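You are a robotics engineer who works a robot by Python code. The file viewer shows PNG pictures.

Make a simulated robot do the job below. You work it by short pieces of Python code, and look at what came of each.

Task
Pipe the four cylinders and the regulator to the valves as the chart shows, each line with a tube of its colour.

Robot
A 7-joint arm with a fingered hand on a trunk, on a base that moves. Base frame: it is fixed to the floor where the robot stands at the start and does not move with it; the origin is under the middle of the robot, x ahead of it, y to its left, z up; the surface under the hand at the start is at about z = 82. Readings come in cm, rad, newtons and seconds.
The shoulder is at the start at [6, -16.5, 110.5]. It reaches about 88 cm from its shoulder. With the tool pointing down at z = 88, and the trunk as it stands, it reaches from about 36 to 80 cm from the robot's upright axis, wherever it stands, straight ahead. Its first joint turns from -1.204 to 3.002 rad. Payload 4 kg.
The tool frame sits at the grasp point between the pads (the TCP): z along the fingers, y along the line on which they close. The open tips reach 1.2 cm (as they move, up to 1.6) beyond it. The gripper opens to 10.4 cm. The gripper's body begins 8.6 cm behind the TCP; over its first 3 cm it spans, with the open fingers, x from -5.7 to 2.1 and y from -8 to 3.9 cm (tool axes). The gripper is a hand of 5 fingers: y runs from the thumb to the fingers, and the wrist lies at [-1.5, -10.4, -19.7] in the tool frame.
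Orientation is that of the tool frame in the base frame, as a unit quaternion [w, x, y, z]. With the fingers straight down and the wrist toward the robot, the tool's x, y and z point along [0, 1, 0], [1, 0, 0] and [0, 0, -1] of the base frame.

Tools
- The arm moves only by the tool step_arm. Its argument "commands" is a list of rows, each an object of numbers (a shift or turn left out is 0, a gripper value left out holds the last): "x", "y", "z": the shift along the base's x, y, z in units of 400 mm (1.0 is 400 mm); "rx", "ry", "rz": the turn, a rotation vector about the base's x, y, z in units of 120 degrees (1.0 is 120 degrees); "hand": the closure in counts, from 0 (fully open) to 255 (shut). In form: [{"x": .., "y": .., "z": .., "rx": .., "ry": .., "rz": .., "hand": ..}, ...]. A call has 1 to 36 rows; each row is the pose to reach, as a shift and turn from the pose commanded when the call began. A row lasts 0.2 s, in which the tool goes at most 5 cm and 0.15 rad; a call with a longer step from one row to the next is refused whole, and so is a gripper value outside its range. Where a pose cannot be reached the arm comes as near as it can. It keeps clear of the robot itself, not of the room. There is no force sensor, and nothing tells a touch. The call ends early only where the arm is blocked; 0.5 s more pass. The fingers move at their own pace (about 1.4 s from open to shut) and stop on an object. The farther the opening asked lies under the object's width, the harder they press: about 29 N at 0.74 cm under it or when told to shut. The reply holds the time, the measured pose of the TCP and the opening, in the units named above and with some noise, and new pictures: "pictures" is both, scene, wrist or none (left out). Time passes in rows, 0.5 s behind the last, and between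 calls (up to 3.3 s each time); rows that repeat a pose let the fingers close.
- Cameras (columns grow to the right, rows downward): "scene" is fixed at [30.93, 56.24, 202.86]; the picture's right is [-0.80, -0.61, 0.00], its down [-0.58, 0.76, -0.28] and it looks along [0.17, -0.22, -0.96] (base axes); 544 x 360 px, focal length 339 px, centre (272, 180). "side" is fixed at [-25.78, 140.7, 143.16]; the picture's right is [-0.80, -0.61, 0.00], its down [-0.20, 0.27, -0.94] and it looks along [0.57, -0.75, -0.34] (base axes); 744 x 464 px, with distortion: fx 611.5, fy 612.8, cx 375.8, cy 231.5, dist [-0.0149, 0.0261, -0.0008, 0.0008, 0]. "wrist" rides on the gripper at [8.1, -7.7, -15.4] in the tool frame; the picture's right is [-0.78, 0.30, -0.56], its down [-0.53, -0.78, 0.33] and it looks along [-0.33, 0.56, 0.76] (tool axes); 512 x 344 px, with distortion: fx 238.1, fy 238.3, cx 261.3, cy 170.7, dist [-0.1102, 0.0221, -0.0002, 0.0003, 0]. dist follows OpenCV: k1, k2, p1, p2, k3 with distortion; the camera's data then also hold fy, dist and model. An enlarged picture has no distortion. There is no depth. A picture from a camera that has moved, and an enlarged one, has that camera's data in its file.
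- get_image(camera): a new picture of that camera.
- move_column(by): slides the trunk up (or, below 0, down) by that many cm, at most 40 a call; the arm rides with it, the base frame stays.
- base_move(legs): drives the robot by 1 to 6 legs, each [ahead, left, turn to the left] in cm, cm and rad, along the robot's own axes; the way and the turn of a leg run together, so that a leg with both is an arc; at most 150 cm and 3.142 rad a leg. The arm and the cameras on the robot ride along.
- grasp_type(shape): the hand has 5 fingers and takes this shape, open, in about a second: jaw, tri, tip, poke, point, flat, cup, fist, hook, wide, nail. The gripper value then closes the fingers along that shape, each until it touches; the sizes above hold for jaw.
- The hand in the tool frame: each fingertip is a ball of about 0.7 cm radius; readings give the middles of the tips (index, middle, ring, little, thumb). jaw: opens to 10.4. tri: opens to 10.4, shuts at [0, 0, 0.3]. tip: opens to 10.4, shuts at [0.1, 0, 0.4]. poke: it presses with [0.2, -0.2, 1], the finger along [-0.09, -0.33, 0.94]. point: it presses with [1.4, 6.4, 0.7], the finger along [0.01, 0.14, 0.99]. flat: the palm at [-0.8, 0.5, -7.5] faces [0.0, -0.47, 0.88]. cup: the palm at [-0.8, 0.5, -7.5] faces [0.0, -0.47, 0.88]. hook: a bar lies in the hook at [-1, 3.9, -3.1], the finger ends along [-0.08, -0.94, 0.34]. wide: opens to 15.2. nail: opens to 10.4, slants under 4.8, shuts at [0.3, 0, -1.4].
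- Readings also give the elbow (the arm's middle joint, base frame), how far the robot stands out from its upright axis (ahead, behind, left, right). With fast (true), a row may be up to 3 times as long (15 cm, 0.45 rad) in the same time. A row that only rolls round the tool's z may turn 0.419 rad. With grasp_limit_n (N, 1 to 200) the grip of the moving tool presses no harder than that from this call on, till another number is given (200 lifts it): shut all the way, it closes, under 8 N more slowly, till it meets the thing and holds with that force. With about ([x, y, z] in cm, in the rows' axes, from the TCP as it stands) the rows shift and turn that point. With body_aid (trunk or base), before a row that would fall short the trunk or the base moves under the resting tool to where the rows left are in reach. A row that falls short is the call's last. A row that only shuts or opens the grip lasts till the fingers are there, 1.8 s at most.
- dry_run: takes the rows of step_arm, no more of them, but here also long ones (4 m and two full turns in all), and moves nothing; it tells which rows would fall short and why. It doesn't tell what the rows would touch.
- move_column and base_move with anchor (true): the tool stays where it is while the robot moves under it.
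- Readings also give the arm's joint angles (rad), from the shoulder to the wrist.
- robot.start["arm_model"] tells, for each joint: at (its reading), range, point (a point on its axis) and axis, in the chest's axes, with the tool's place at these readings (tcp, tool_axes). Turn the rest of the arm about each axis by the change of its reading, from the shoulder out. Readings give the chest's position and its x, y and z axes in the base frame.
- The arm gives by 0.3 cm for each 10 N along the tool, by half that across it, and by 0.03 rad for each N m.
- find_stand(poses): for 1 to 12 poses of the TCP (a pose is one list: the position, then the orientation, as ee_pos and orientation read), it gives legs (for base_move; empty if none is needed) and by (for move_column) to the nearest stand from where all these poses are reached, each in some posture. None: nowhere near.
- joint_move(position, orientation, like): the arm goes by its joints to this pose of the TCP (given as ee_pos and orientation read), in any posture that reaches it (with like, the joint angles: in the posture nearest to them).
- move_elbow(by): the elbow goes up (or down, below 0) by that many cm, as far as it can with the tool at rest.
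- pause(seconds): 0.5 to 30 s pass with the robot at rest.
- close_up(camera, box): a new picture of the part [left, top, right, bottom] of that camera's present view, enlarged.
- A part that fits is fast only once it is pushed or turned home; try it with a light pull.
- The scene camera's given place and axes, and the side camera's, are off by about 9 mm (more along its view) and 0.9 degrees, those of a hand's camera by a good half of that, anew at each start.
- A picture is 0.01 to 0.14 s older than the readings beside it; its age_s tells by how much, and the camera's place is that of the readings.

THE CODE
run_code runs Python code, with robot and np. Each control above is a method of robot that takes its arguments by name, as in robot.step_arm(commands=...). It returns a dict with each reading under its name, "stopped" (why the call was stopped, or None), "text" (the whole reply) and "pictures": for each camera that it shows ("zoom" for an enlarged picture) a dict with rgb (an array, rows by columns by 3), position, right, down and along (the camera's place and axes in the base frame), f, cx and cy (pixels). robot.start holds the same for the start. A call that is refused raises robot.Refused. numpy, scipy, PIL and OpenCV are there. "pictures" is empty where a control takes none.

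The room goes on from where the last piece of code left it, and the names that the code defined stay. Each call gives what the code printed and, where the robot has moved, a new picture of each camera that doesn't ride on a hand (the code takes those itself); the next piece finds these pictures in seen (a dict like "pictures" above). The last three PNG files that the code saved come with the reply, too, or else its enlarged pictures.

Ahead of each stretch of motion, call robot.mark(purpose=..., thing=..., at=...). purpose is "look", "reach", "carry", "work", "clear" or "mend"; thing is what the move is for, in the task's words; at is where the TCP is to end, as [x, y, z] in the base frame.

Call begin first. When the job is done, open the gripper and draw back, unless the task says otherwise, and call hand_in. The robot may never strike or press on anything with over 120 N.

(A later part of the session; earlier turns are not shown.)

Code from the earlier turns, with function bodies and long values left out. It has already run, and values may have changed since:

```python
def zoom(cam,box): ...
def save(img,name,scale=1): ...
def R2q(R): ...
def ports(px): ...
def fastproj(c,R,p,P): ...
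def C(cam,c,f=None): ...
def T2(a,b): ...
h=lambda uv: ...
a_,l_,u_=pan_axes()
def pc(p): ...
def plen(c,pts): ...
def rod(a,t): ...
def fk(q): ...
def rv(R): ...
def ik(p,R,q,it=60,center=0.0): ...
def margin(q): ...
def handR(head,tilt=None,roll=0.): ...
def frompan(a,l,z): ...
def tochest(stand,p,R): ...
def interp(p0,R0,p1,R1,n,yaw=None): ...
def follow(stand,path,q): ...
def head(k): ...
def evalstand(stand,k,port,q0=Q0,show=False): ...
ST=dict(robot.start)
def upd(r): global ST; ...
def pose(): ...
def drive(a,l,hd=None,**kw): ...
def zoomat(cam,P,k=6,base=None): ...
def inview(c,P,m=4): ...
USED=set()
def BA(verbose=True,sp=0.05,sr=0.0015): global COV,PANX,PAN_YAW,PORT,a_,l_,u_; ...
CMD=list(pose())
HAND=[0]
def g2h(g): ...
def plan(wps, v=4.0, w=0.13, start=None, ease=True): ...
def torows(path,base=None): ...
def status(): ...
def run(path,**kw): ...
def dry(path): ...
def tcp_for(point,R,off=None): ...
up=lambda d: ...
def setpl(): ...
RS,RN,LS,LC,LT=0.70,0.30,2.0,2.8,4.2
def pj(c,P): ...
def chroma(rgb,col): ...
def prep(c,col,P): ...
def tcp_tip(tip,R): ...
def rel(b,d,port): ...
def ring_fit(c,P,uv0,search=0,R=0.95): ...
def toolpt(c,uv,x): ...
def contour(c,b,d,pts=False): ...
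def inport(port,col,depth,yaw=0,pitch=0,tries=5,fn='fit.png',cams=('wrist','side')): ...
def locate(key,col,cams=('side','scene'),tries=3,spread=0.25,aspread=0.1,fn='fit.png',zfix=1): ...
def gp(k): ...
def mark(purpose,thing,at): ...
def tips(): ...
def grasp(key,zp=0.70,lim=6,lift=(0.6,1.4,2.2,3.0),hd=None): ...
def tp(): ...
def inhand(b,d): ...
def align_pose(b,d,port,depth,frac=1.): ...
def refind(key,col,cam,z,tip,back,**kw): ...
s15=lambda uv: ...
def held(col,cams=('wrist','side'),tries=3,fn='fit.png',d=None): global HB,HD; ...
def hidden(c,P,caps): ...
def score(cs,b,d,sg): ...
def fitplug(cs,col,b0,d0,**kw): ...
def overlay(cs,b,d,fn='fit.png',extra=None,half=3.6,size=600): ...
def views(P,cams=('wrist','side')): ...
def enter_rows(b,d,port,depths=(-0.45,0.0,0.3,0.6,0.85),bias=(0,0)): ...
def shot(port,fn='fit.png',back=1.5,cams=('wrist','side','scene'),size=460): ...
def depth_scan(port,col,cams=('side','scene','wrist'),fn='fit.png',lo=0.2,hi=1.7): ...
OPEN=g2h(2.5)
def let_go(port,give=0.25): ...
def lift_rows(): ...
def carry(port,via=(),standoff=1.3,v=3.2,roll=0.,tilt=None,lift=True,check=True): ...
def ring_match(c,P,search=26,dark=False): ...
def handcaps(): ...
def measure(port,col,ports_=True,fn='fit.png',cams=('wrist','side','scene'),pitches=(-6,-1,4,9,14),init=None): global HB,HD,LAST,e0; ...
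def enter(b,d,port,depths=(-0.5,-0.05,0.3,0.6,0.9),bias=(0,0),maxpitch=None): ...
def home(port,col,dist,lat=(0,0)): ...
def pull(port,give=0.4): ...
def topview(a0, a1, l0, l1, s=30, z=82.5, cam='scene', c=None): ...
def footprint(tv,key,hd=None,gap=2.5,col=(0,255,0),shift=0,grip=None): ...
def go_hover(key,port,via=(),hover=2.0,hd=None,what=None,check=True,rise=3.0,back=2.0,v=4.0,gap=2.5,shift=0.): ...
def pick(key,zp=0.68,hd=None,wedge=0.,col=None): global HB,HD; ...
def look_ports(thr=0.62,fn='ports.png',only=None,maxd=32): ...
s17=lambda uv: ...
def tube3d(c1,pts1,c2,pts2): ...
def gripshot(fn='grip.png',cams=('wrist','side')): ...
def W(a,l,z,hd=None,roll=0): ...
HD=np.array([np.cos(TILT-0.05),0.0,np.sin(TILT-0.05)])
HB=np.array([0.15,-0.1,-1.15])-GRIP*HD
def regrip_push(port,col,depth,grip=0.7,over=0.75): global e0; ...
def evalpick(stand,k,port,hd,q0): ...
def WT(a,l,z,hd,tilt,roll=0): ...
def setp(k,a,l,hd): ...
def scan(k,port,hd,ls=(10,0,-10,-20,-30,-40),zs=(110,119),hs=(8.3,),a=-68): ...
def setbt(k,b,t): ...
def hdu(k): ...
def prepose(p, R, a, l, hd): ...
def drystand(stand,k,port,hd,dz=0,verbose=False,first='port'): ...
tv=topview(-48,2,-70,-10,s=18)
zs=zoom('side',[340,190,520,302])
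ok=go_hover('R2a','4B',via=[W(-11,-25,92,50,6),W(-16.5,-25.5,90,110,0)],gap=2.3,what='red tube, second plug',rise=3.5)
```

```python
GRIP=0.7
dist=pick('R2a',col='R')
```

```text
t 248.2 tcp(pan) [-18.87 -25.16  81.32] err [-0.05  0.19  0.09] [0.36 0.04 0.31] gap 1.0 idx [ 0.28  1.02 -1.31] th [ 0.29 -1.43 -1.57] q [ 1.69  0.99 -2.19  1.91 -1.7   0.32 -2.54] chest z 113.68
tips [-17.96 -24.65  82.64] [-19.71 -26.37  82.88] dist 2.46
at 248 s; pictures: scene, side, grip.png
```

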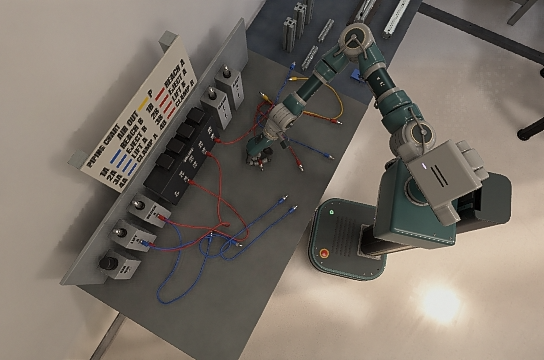

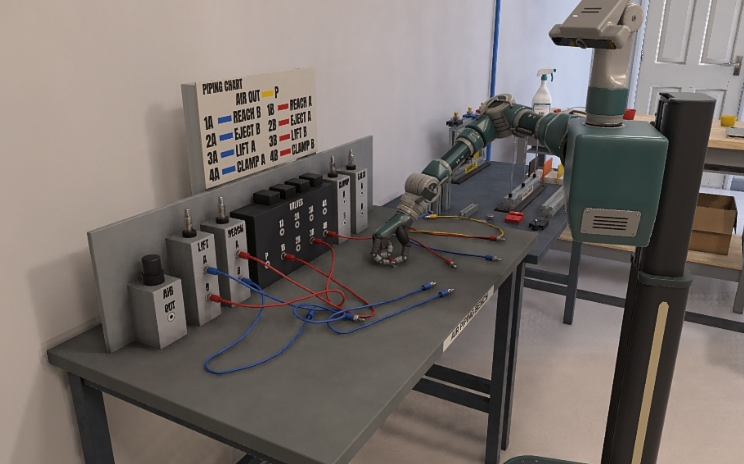

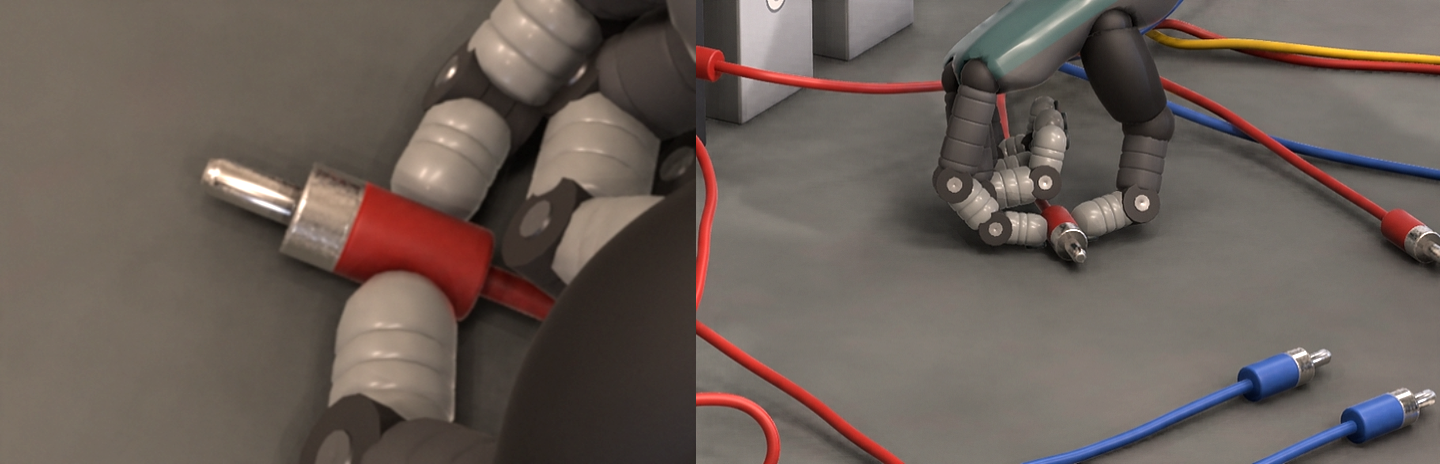

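```python
ok=carry('CLAMPB',via=[W(-17,-27,89,100,2),W(-11.5,-32,91,35,8)],roll=np.radians(10))
if ok: b,d=measure('CLAMPB','R')
```

```text
t 253.0 tcp(pan) [ -4.58 -33.13  86.1 ] err [-0.1   0.18  0.06] [-0.09  0.25  0.41] gap 0.72 idx [ 0.21  1.01 -1.3 ] th [ 0.32 -1.42 -1.57] q [ 1.52  0.67 -1.74  1.57 -2.09  1.71 -0.22] chest z 113.93
tips [ -4.86 -34.35  87.19] [ -4.87 -32.    87.9 ] dist 2.45
ports: 4A(-0.11,-0.11;0.80) CLAMPA(-0.07,-0.07;0.84) CLAMPB(-0.06,-0.08;0.76) EJECTA(-0.05,-0.15;0.77) EJECTB(-0.04,-0.12;0.76)
BA cost 28.0 n 107 panel [72.84 52.92] 8.26 87.5 +- [0.04 0.04 0.   0.08]
  cands [(56, array([-1.56,  0.41, -0.1 ])), (49, array([-1.56,  0.19, -0.13])), (49, array([-1.56,  0.19, -0.14])), (48, array([-1.56,  0.19, -0.12]))]
score 49 tip a,l,u [-1.55  0.22 -0.02]  yaw -2.5 pitch 2.7 in hand [ 0.1  -0.17 -1.3 ] [0.95 0.04 0.32]
at 253 s; pictures: scene, side, ports.png, fit.png
```

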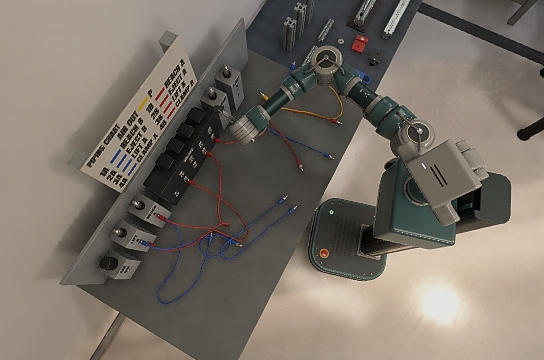

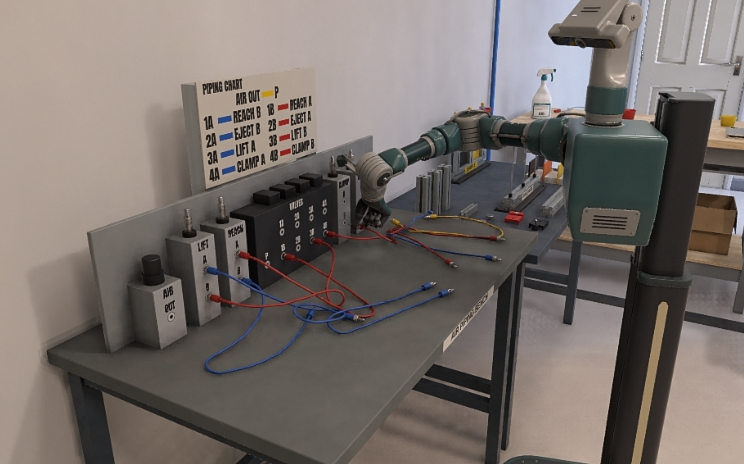

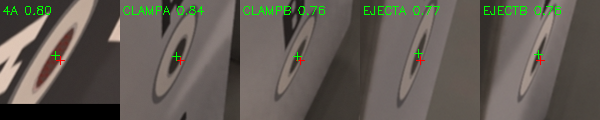

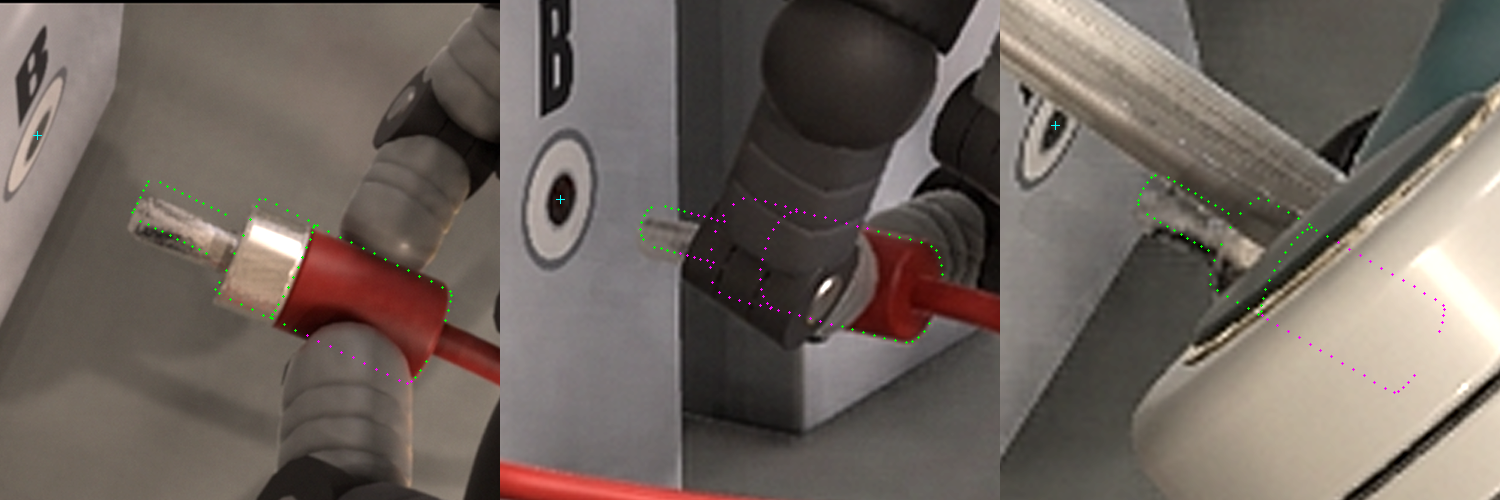

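```python
def refit(port,col,n=8,fn='fit.png'):
    global HB,HD,LAST
    cs,b,d=LAST; pt,Rt=tp(); ft=np.array(ST['fingertips']); m=pt+Rt@((ft[0]+ft[4])/2+[0,0.07,0.1])
    def prior(b,d):
        e=(m-b)-d*((m-b)@d); return (np.linalg.norm(e)/0.22)**2
    res=[]; rng=np.random.default_rng(len(USED))
    for i in range(n):
        d0=d+rng.normal(0,0.06,3)*(i>0); d0/=np.linalg.norm(d0); b0=m-d0*((m-b)@d)
        b1,d1,s1,c1=fitplug(cs,col,b0,d0,tries=2,spread=0.08,aspread=0.03,prior=prior); res.append((s1,b1,d1,c1))
    res.sort(key=lambda x:-x[0]); print([(round(s_),(b+LT*d-PORT[port])@np.array([a_,l_,u_]).T) for s_,b,d,_ in res])
    s_,b,d,cs=res[0]; overlay(cs,b,d,fn,extra=[PORT[port]],size=500,half=3.3); HB,HD=inhand(b,d); LAST=(cs,b,d)
    print('score %.0f'%s_,rel(b,d,port),'in hand',HB+GRIP*HD,HD); return b,d
b,d=refit('CLAMPB','R')
```

```text
[(55, array([-1.56,  0.44, -0.04])), (50, array([-1.55,  0.23, -0.01])), (50, array([-1.56,  0.19, -0.12])), (50, array([-1.55,  0.22, -0.02])), (50, array([-1.55,  0.22, -0.02])), (50, array([-1.55,  0.22, -0.02])), (49, array([-1.56,  0.23, -0.01])), (49, array([-1.55,  0.26,  0.06]))]
score 55 tip a,l,u [-1.56  0.44 -0.04]  yaw 1.0 pitch 2.4 in hand [ 0.08 -0.17 -1.3 ] [ 0.94 -0.02  0.33]
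at 253 s; pictures: fit.png
```

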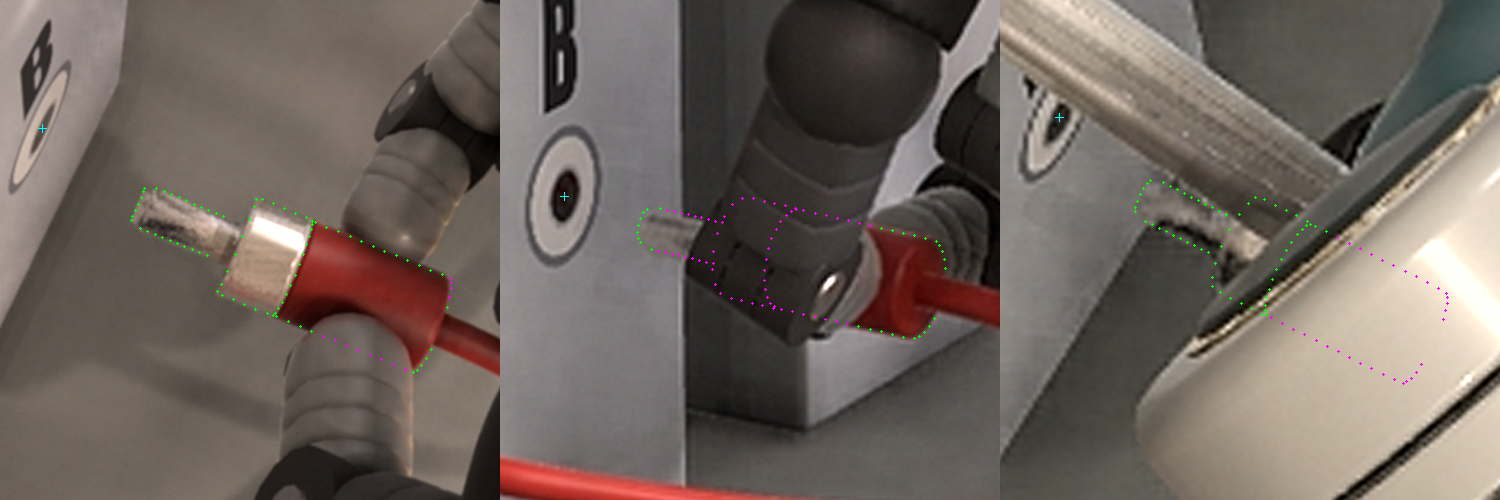

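```python
enter(b,d,'CLAMPB',bias=(-0.02,0.04)); depth_scan('CLAMPB','R',lo=-0.3);
```

```text
t 254.7 tcp(pan) [ -2.19 -33.47  85.98] err [-0.17  0.22 -0.29] [-0.13 -0.01  0.48] gap 0.7 idx [ 0.48  1.01 -1.23] th [ 0.23 -1.27 -1.49] q [ 1.52  0.64 -1.74  1.46 -2.09  1.68 -0.27] chest z 113.83
tips [ -2.21 -34.69  87.11] [ -2.52 -32.47  87.64] dist 2.31
give [-0.06  0.05 -0.35]
depth CLAMPB side 0.72 (9) scene 0.09 (6) wrist 0.72 (24)
at 255 s; pictures: scene, side, fit.png
```

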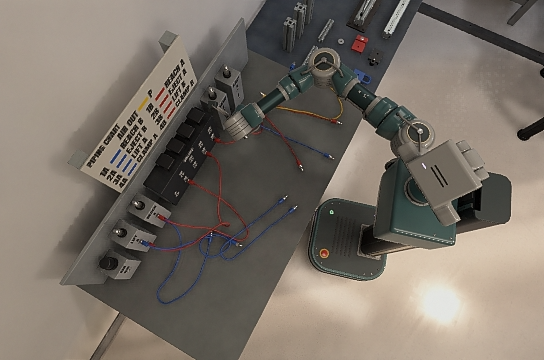

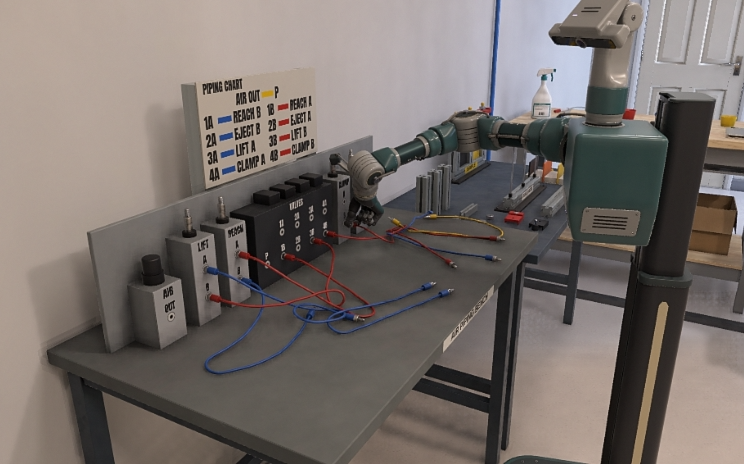

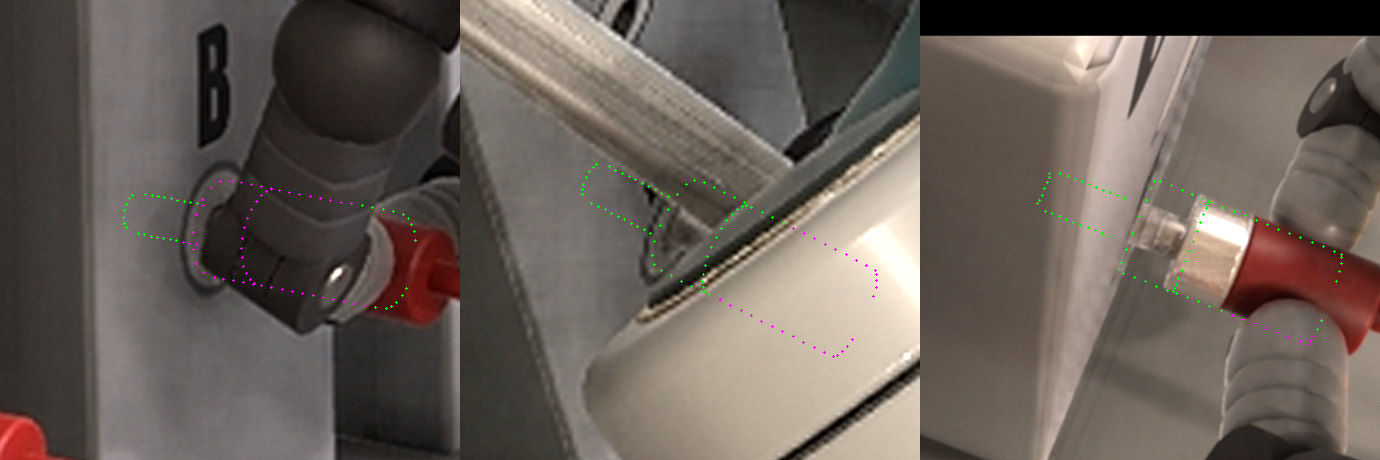

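```python
o,g=home('CLAMPB','R',1.2,(0,0.1))
```

```text
t 255.9 tcp(pan) [ -1.24 -33.42  86.06] err [-0.42  0.23 -0.31] [-0.13 -0.01  0.48] gap 0.65 idx [ 0.4   0.84 -1.38] th [ 0.09 -1.22 -1.63] q [ 1.51  0.62 -1.74  1.41 -2.09  1.67 -0.3 ] chest z 113.9
tips [ -1.4  -34.49  87.32] [ -1.76 -32.48  87.79] dist 2.10
give [-0.31  0.09 -0.37]
depth CLAMPB side 1.34 (11) scene 1.13 (3) wrist 1.25 (15)
at 256 s; pictures: scene, side, fit.png
```

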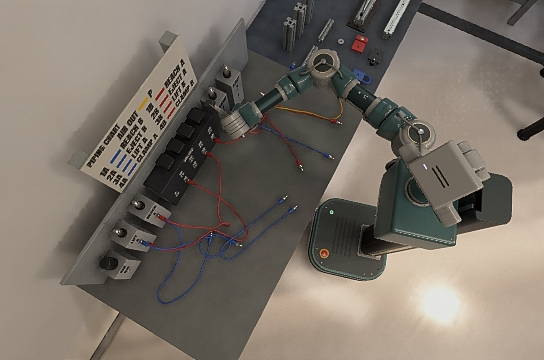

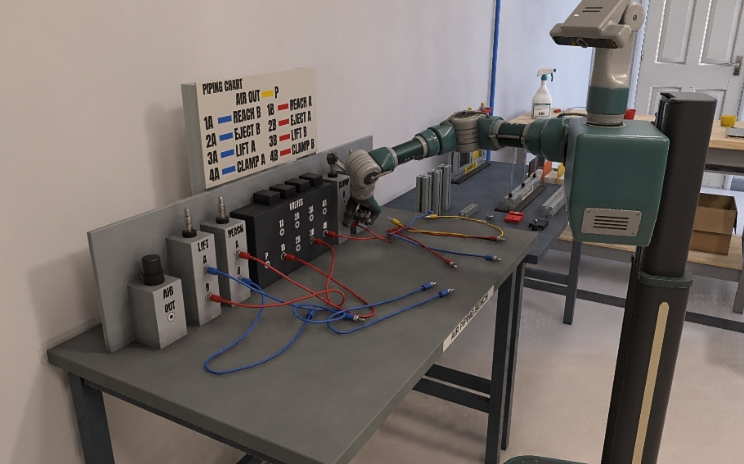

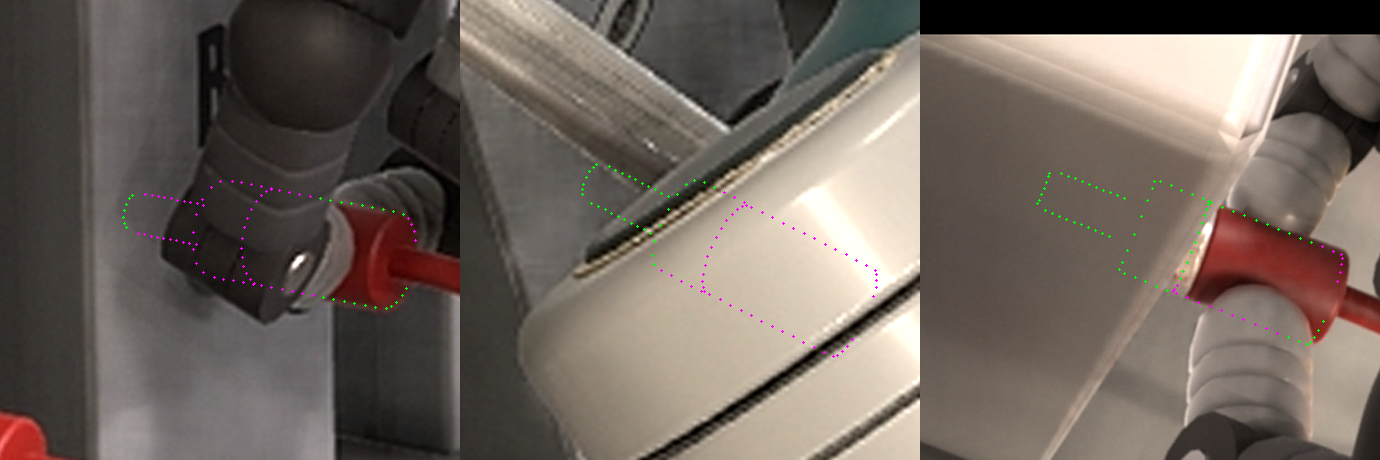

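```python
p0,R0=CMD
run([(p0+0.3*a_-up(0.1),R0,255)],grasp_limit_n=26); depth_scan('CLAMPB','R',fn='d0.png')
pull('CLAMPB',0.7); depth_scan('CLAMPB','R',fn='d.png')
tv=topview(-48,2,-70,-10,s=18); save(tv[0],'tv.png')
```

```text
t 256.4 tcp(pan) [ -1.26 -33.5   86.17] err [-0.73  0.11 -0.1 ] [-0.13  0.1   0.49] gap 0.66 idx [ 0.4   0.84 -1.38] th [ 0.09 -1.22 -1.63] q [ 1.51  0.62 -1.74  1.4  -2.09  1.67 -0.31] chest z 113.86
depth CLAMPB side 1.34 (13) scene 1.28 (3) wrist 0.62 (12)
t 257.4 tcp(pan) [ -1.59 -33.43  86.2 ] err [ 0.03  0.28 -0.07] [ 0.03 -0.1   0.27] gap 0.6 idx [ 0.67  0.86 -1.31] th [ 0.3  -1.3  -1.48] q [ 1.52  0.64 -1.74  1.44 -2.09  1.68 -0.28] chest z 113.92
give [ 0.15  0.08 -0.13]
depth CLAMPB side 1.37 (14) scene 0.98 (4) wrist 1.46 (12)
at 257 s; pictures: scene, side, d0.png, d.png, tv.png
```

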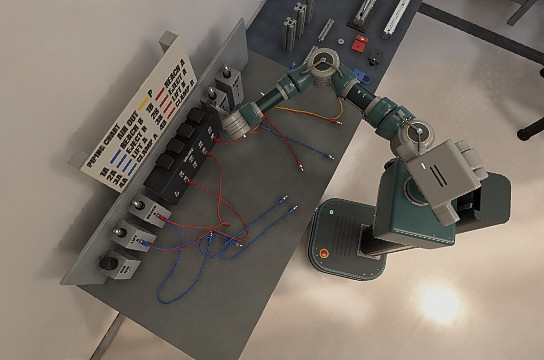

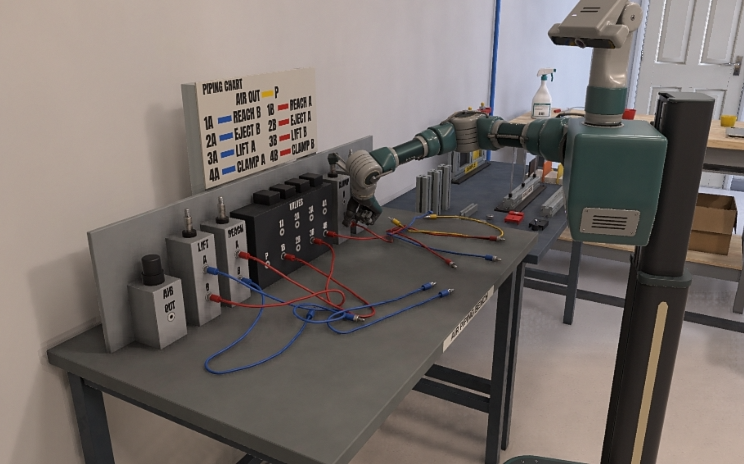

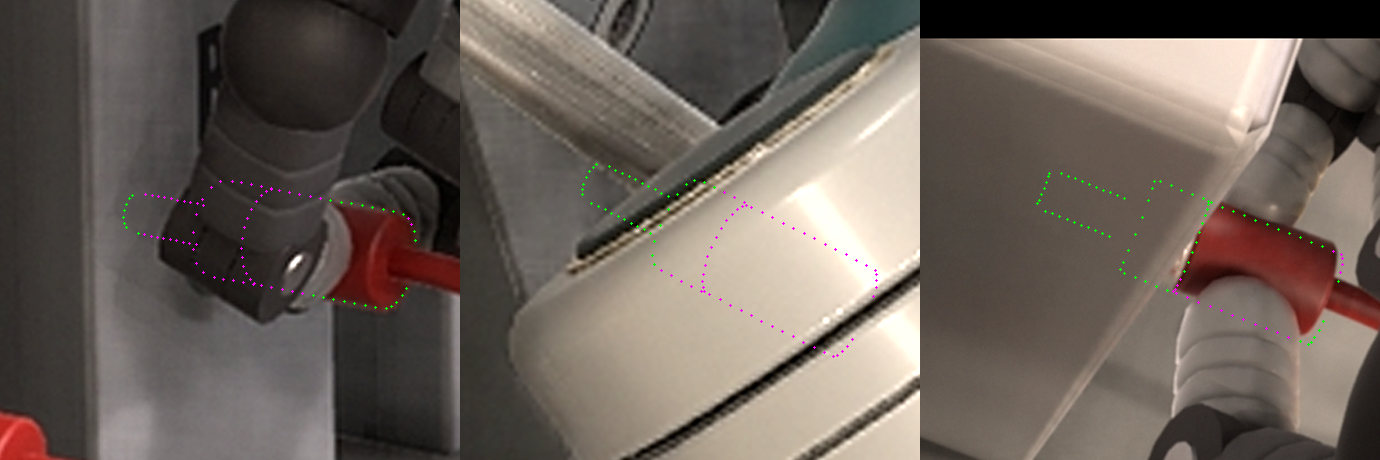

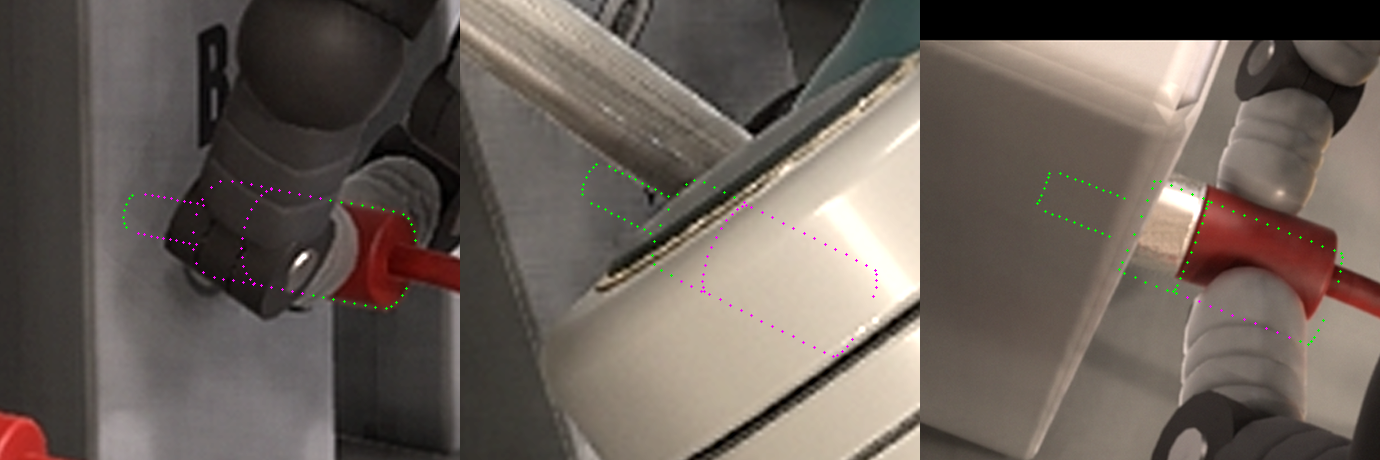

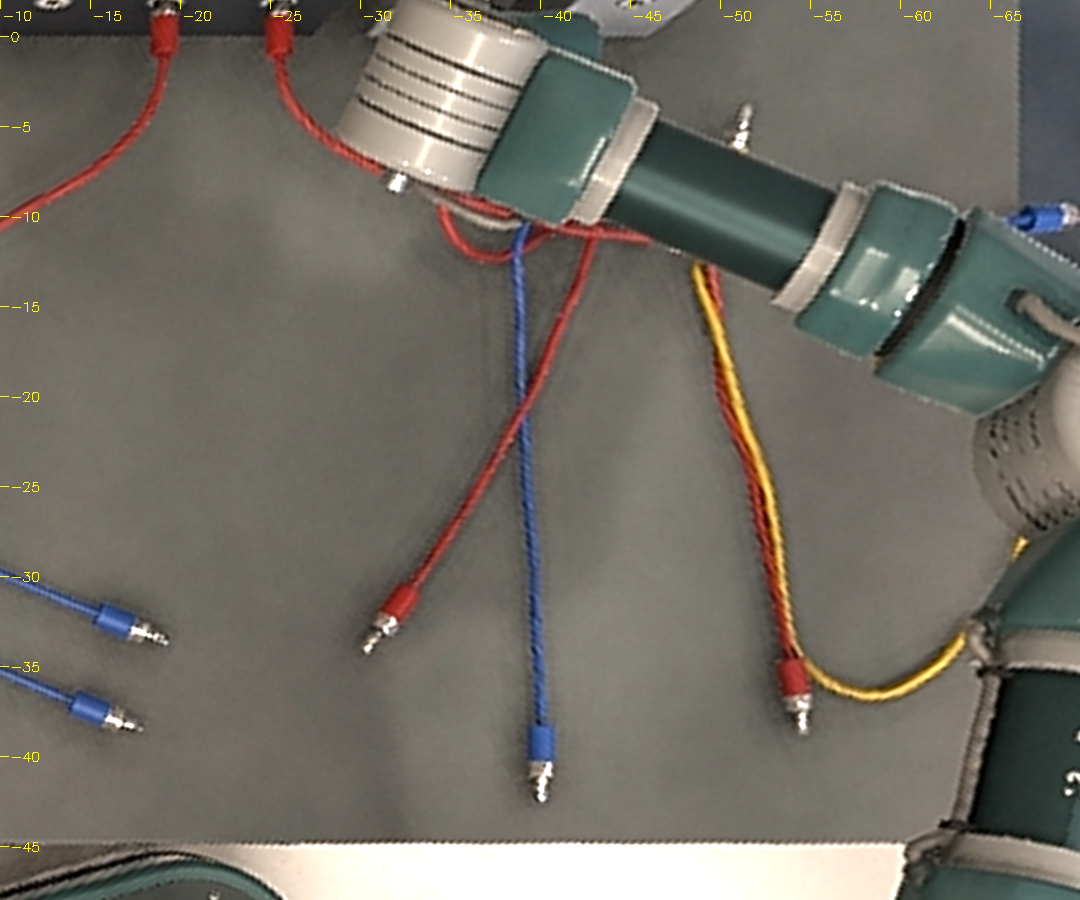

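```python
setbt('R3a',(-30.7,-32.8),(-34.2,-30.3)); locate('R3a','R',fn='f2.png')
def hoverpath(key,port,via=(),hover=2.0,hd=None,rise=3.0,back=2.0,v=4.0,gap=2.5,shift=0.):
    hd=head(key) if hd is None else hd
    Rg=handR(hd); p=tcp_for(gp(key),Rg)+Rg[:,1]*shift; pa=[]; st=CMD; h0=HAND[0]
    if port:
        pa=let_go(port); st=pa[-1][:2]; HAND[0]=OPEN
        via=[(st[0]+up(rise)-back*a_,st[1])]+list(via)
    pa+=plan(list(via)+[(p+up(hover+2.5),Rg,g2h(gap)),(p+up(hover),Rg,g2h(gap))],start=st,v=v); HAND[0]=h0
    return pa+[(p,Rg,255)]
def drytxt(pa):
    t=robot.dry_run(commands=torows(pa[::-1][::int(np.ceil(len(pa)/36))][::-1]))['text']
    return 'ok' if 'every row is in reach' in t else t.split('\n')[0][:230]
for hd in (152,146,140):
    pa=hoverpath('R3a','CLAMPB',via=[W(-13,-33,93,50,6),W(-25,-32,90,110,0)],hd=np.radians(hd),rise=3.5)
    pa+=plan([W(-25,-26,88,110),W(-14,-15,91,40,8),W(-4.8,-12,87.5,None,10),W(-1.5,-12,87.5,None,10)],start=pa[-1][:2])
    print(hd,drytxt(pa))
```

```text
R3a score 95 back [-30.87 -32.63  82.7 ] head 151.8 pitch 0.0
152 ok
146 ok
140 ok
at 257 s; pictures: scene, side, f2.png
```

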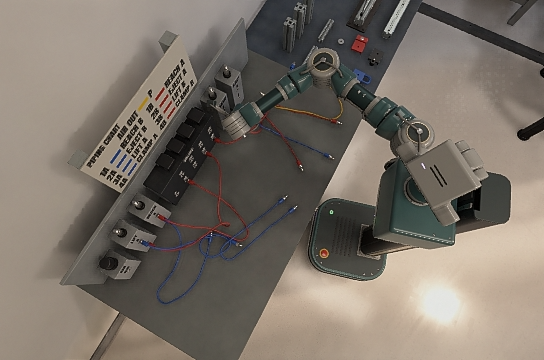

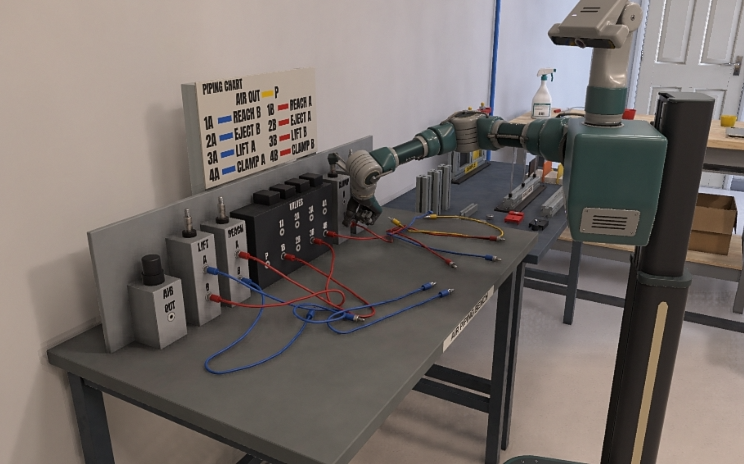

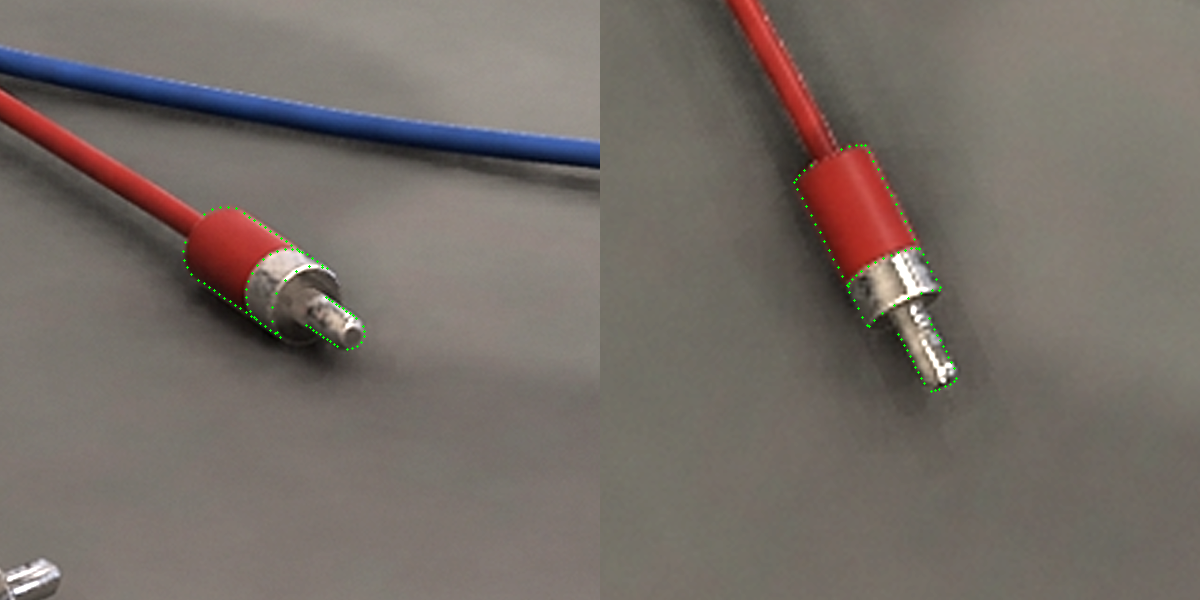

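```python
ok=go_hover('R3a','CLAMPB',via=[W(-13,-33,93,50,6),W(-25,-32,90,110,0)],hd=np.radians(150),gap=2.3,what='last red tube, first plug',rise=3.5)
if ok:
    locate('R3a','R',cams=('wrist','side')); depth_scan('CLAMPB','R',cams=('side','scene'),fn='d.png')
    zs=zoom('side',[320,195,470,289]); save(np.clip(zs['rgb']*1.35,0,255),'zs.png',2)
```

```text
t 262.7 tcp(pan) [-31.67 -31.69  83.29] err [-0.07  0.24  0.04] [0.07 0.16 0.37] gap 2.38 idx [ 0.18  1.92 -1.44] th [ 0.37 -1.91 -1.53] q [ 1.55  1.39 -2.04  2.28 -1.71  0.48 -2.83] chest z 114.19
R3a score 83 back [-30.81 -32.63  82.7 ] head 152.5 pitch 0.0
depth CLAMPB side 1.34 (42) scene 1.34 (44)
at 263 s; pictures: scene, side, fit.png, d.png, zs.png
```

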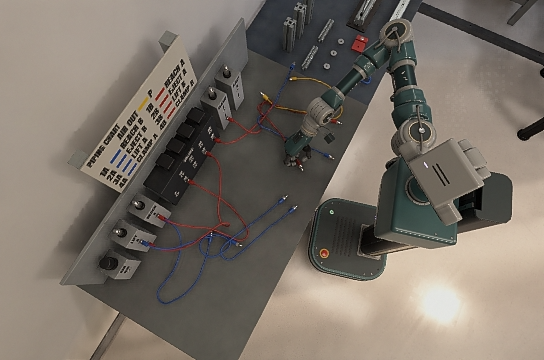

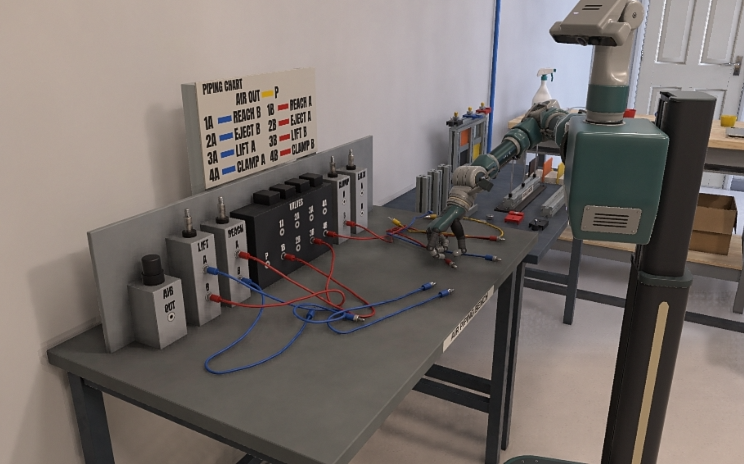

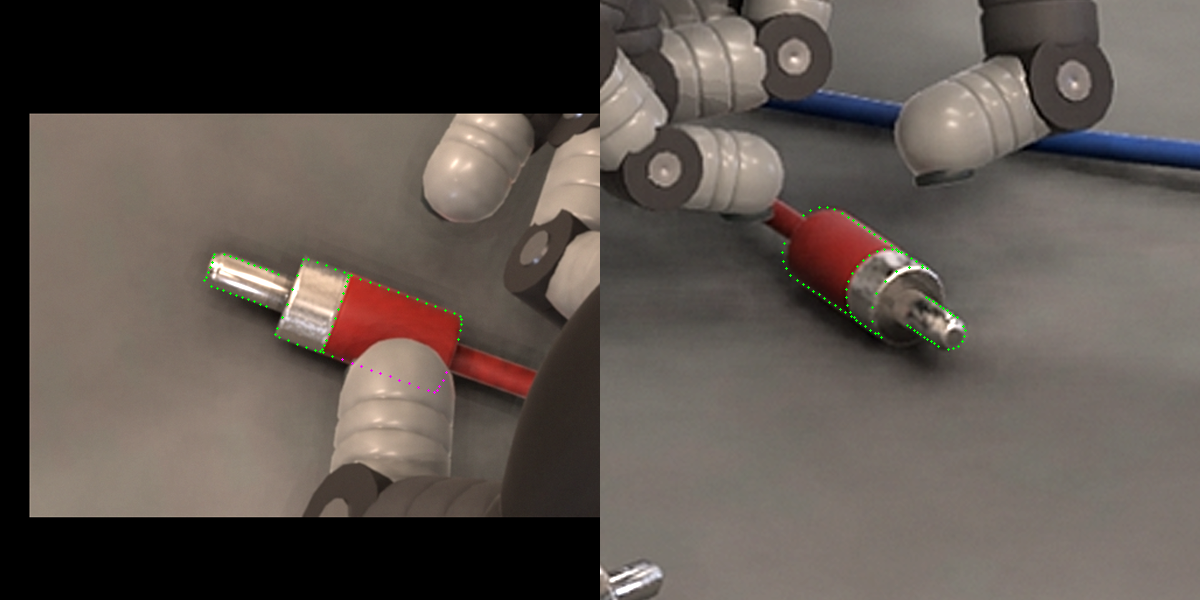

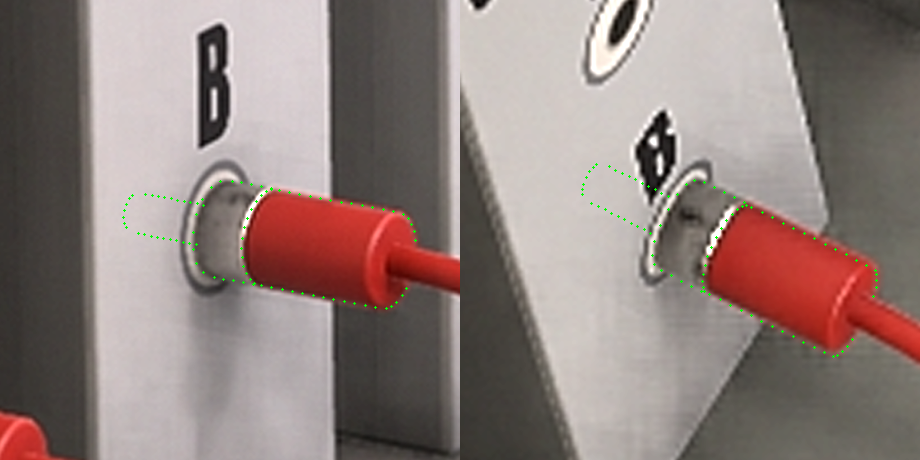

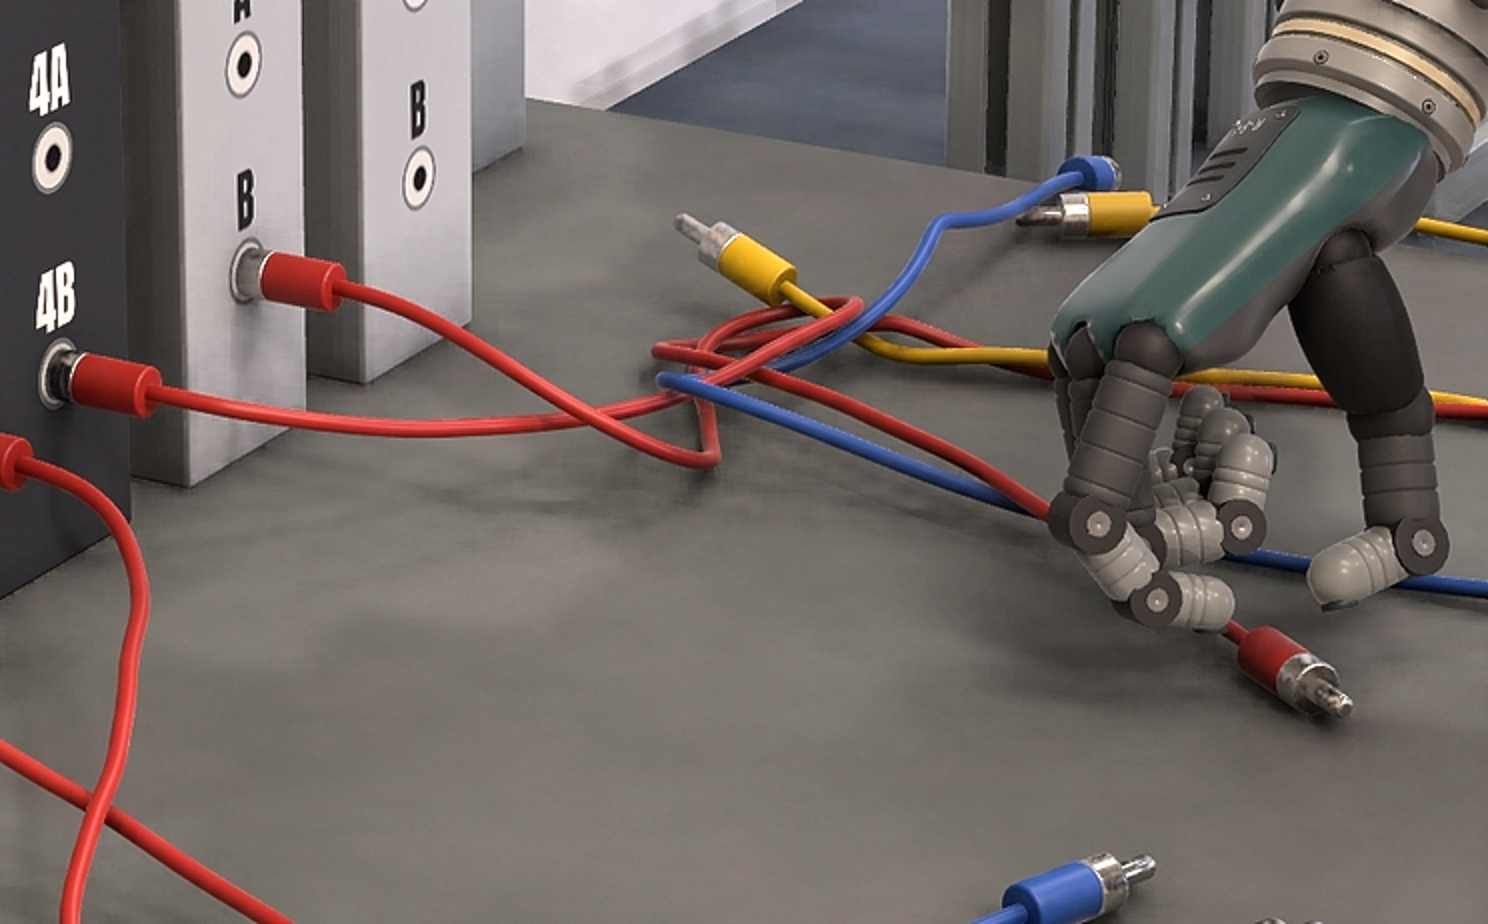

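```python
dist=pick('R3a',hd=np.radians(151),col='R')
```

```text
t 264.8 tcp(pan) [-31.52 -31.97  81.29] err [ 0.06 -0.02  0.06] [-0.16 -0.15 -0.14] gap 1.15 idx [ 0.37  1.13 -1.38] th [ 0.37 -1.37 -1.6 ] q [ 1.5   1.36 -2.06  2.24 -1.74  0.44 -2.85] chest z 114.18
tips [-30.69 -31.17  82.71] [-32.15 -33.21  82.91] dist 2.51
at 265 s; pictures: scene, side, grip.png
```

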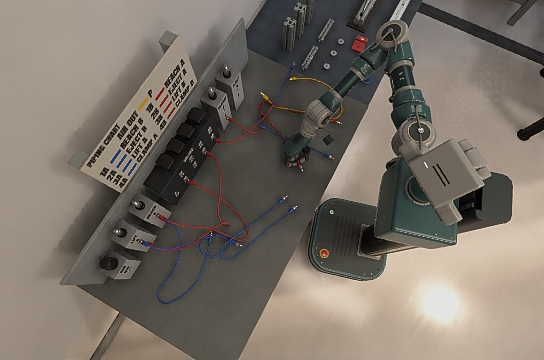

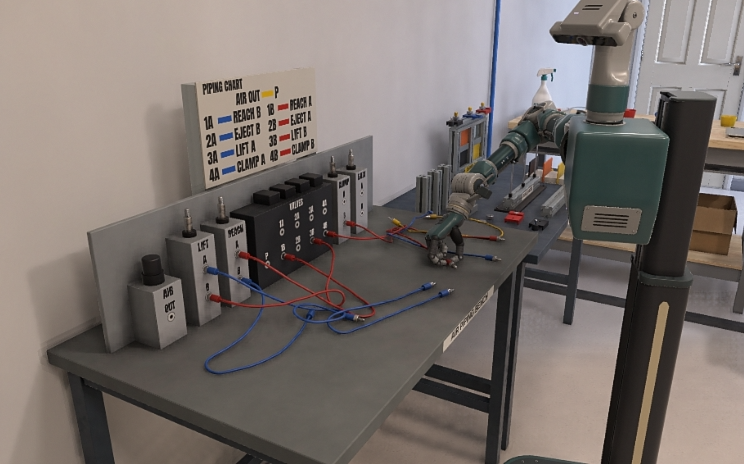

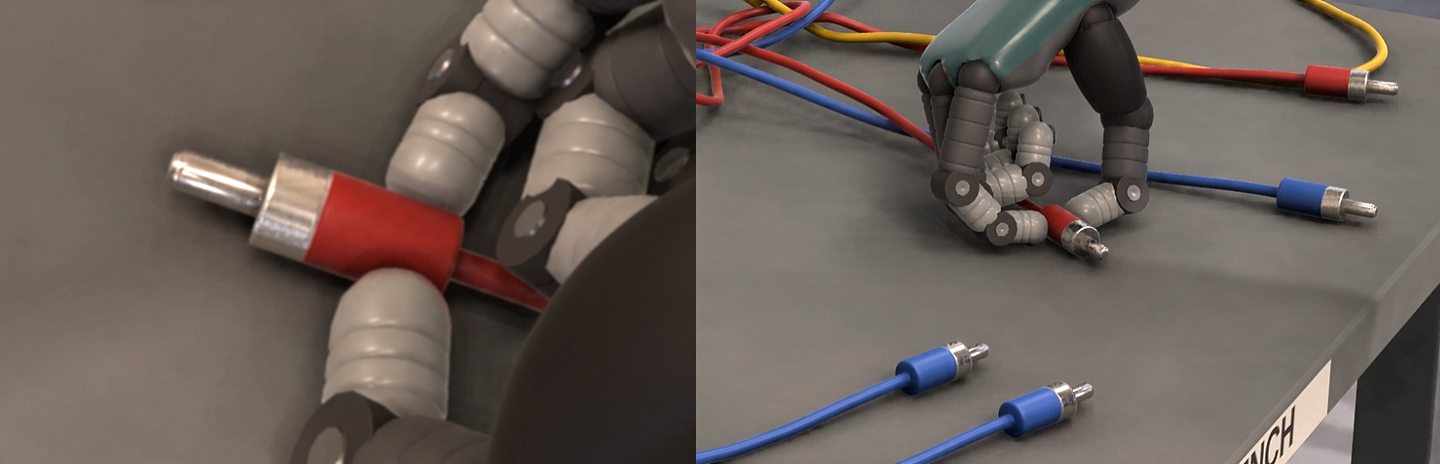

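```python
ok=carry('2B',via=[W(-28,-22,87,128),W(-20,-10.5,90,95,2),W(-11.5,-11.5,91,35,8)],roll=np.radians(10))
if ok:
    b,d=measure('2B','R')
    zs=zoom('side',[280,190,520,340]); save(np.clip(zs['rgb']*1.35,0,255),'zs.png',2)
```

```text
t 270.5 tcp(pan) [ -4.52 -12.11  86.03] err [ 0.02 -0.29 -0.  ] [ 0.24  0.31 -0.14] gap 0.82 idx [ 0.4   0.95 -1.4 ] th [ 0.29 -1.29 -1.53] q [ 1.42  0.07 -1.59  0.98 -2.16  1.8  -0.24] chest z 114.29
tips [ -4.67 -13.3   87.29] [ -4.82 -11.11  87.76] dist 2.25
ports: 1A(0.02,-0.09;0.89) 2A(0.03,-0.13;0.90) 3A(0.04,-0.15;0.89) 4A(0.04,-0.17;0.88) 2B(0.02,-0.10;0.86)
BA cost 30.1 n 112 panel [72.84 52.91] 8.26 87.49 +- [0.04 0.04 0.   0.08]
  cands [(70, array([-1.25,  0.23, -0.3 ])), (69, array([-1.25,  0.23, -0.3 ])), (68, array([-1.25,  0.23, -0.3 ])), (68, array([-1.25,  0.23, -0.3 ]))]
score 70 tip a,l,u [-1.25  0.23 -0.3 ]  yaw 7.2 pitch -0.5 in hand [ 0.3  -0.05 -1.26] [ 0.91 -0.13  0.4 ]
at 271 s; pictures: scene, side, ports.png, fit.png, zs.png
```

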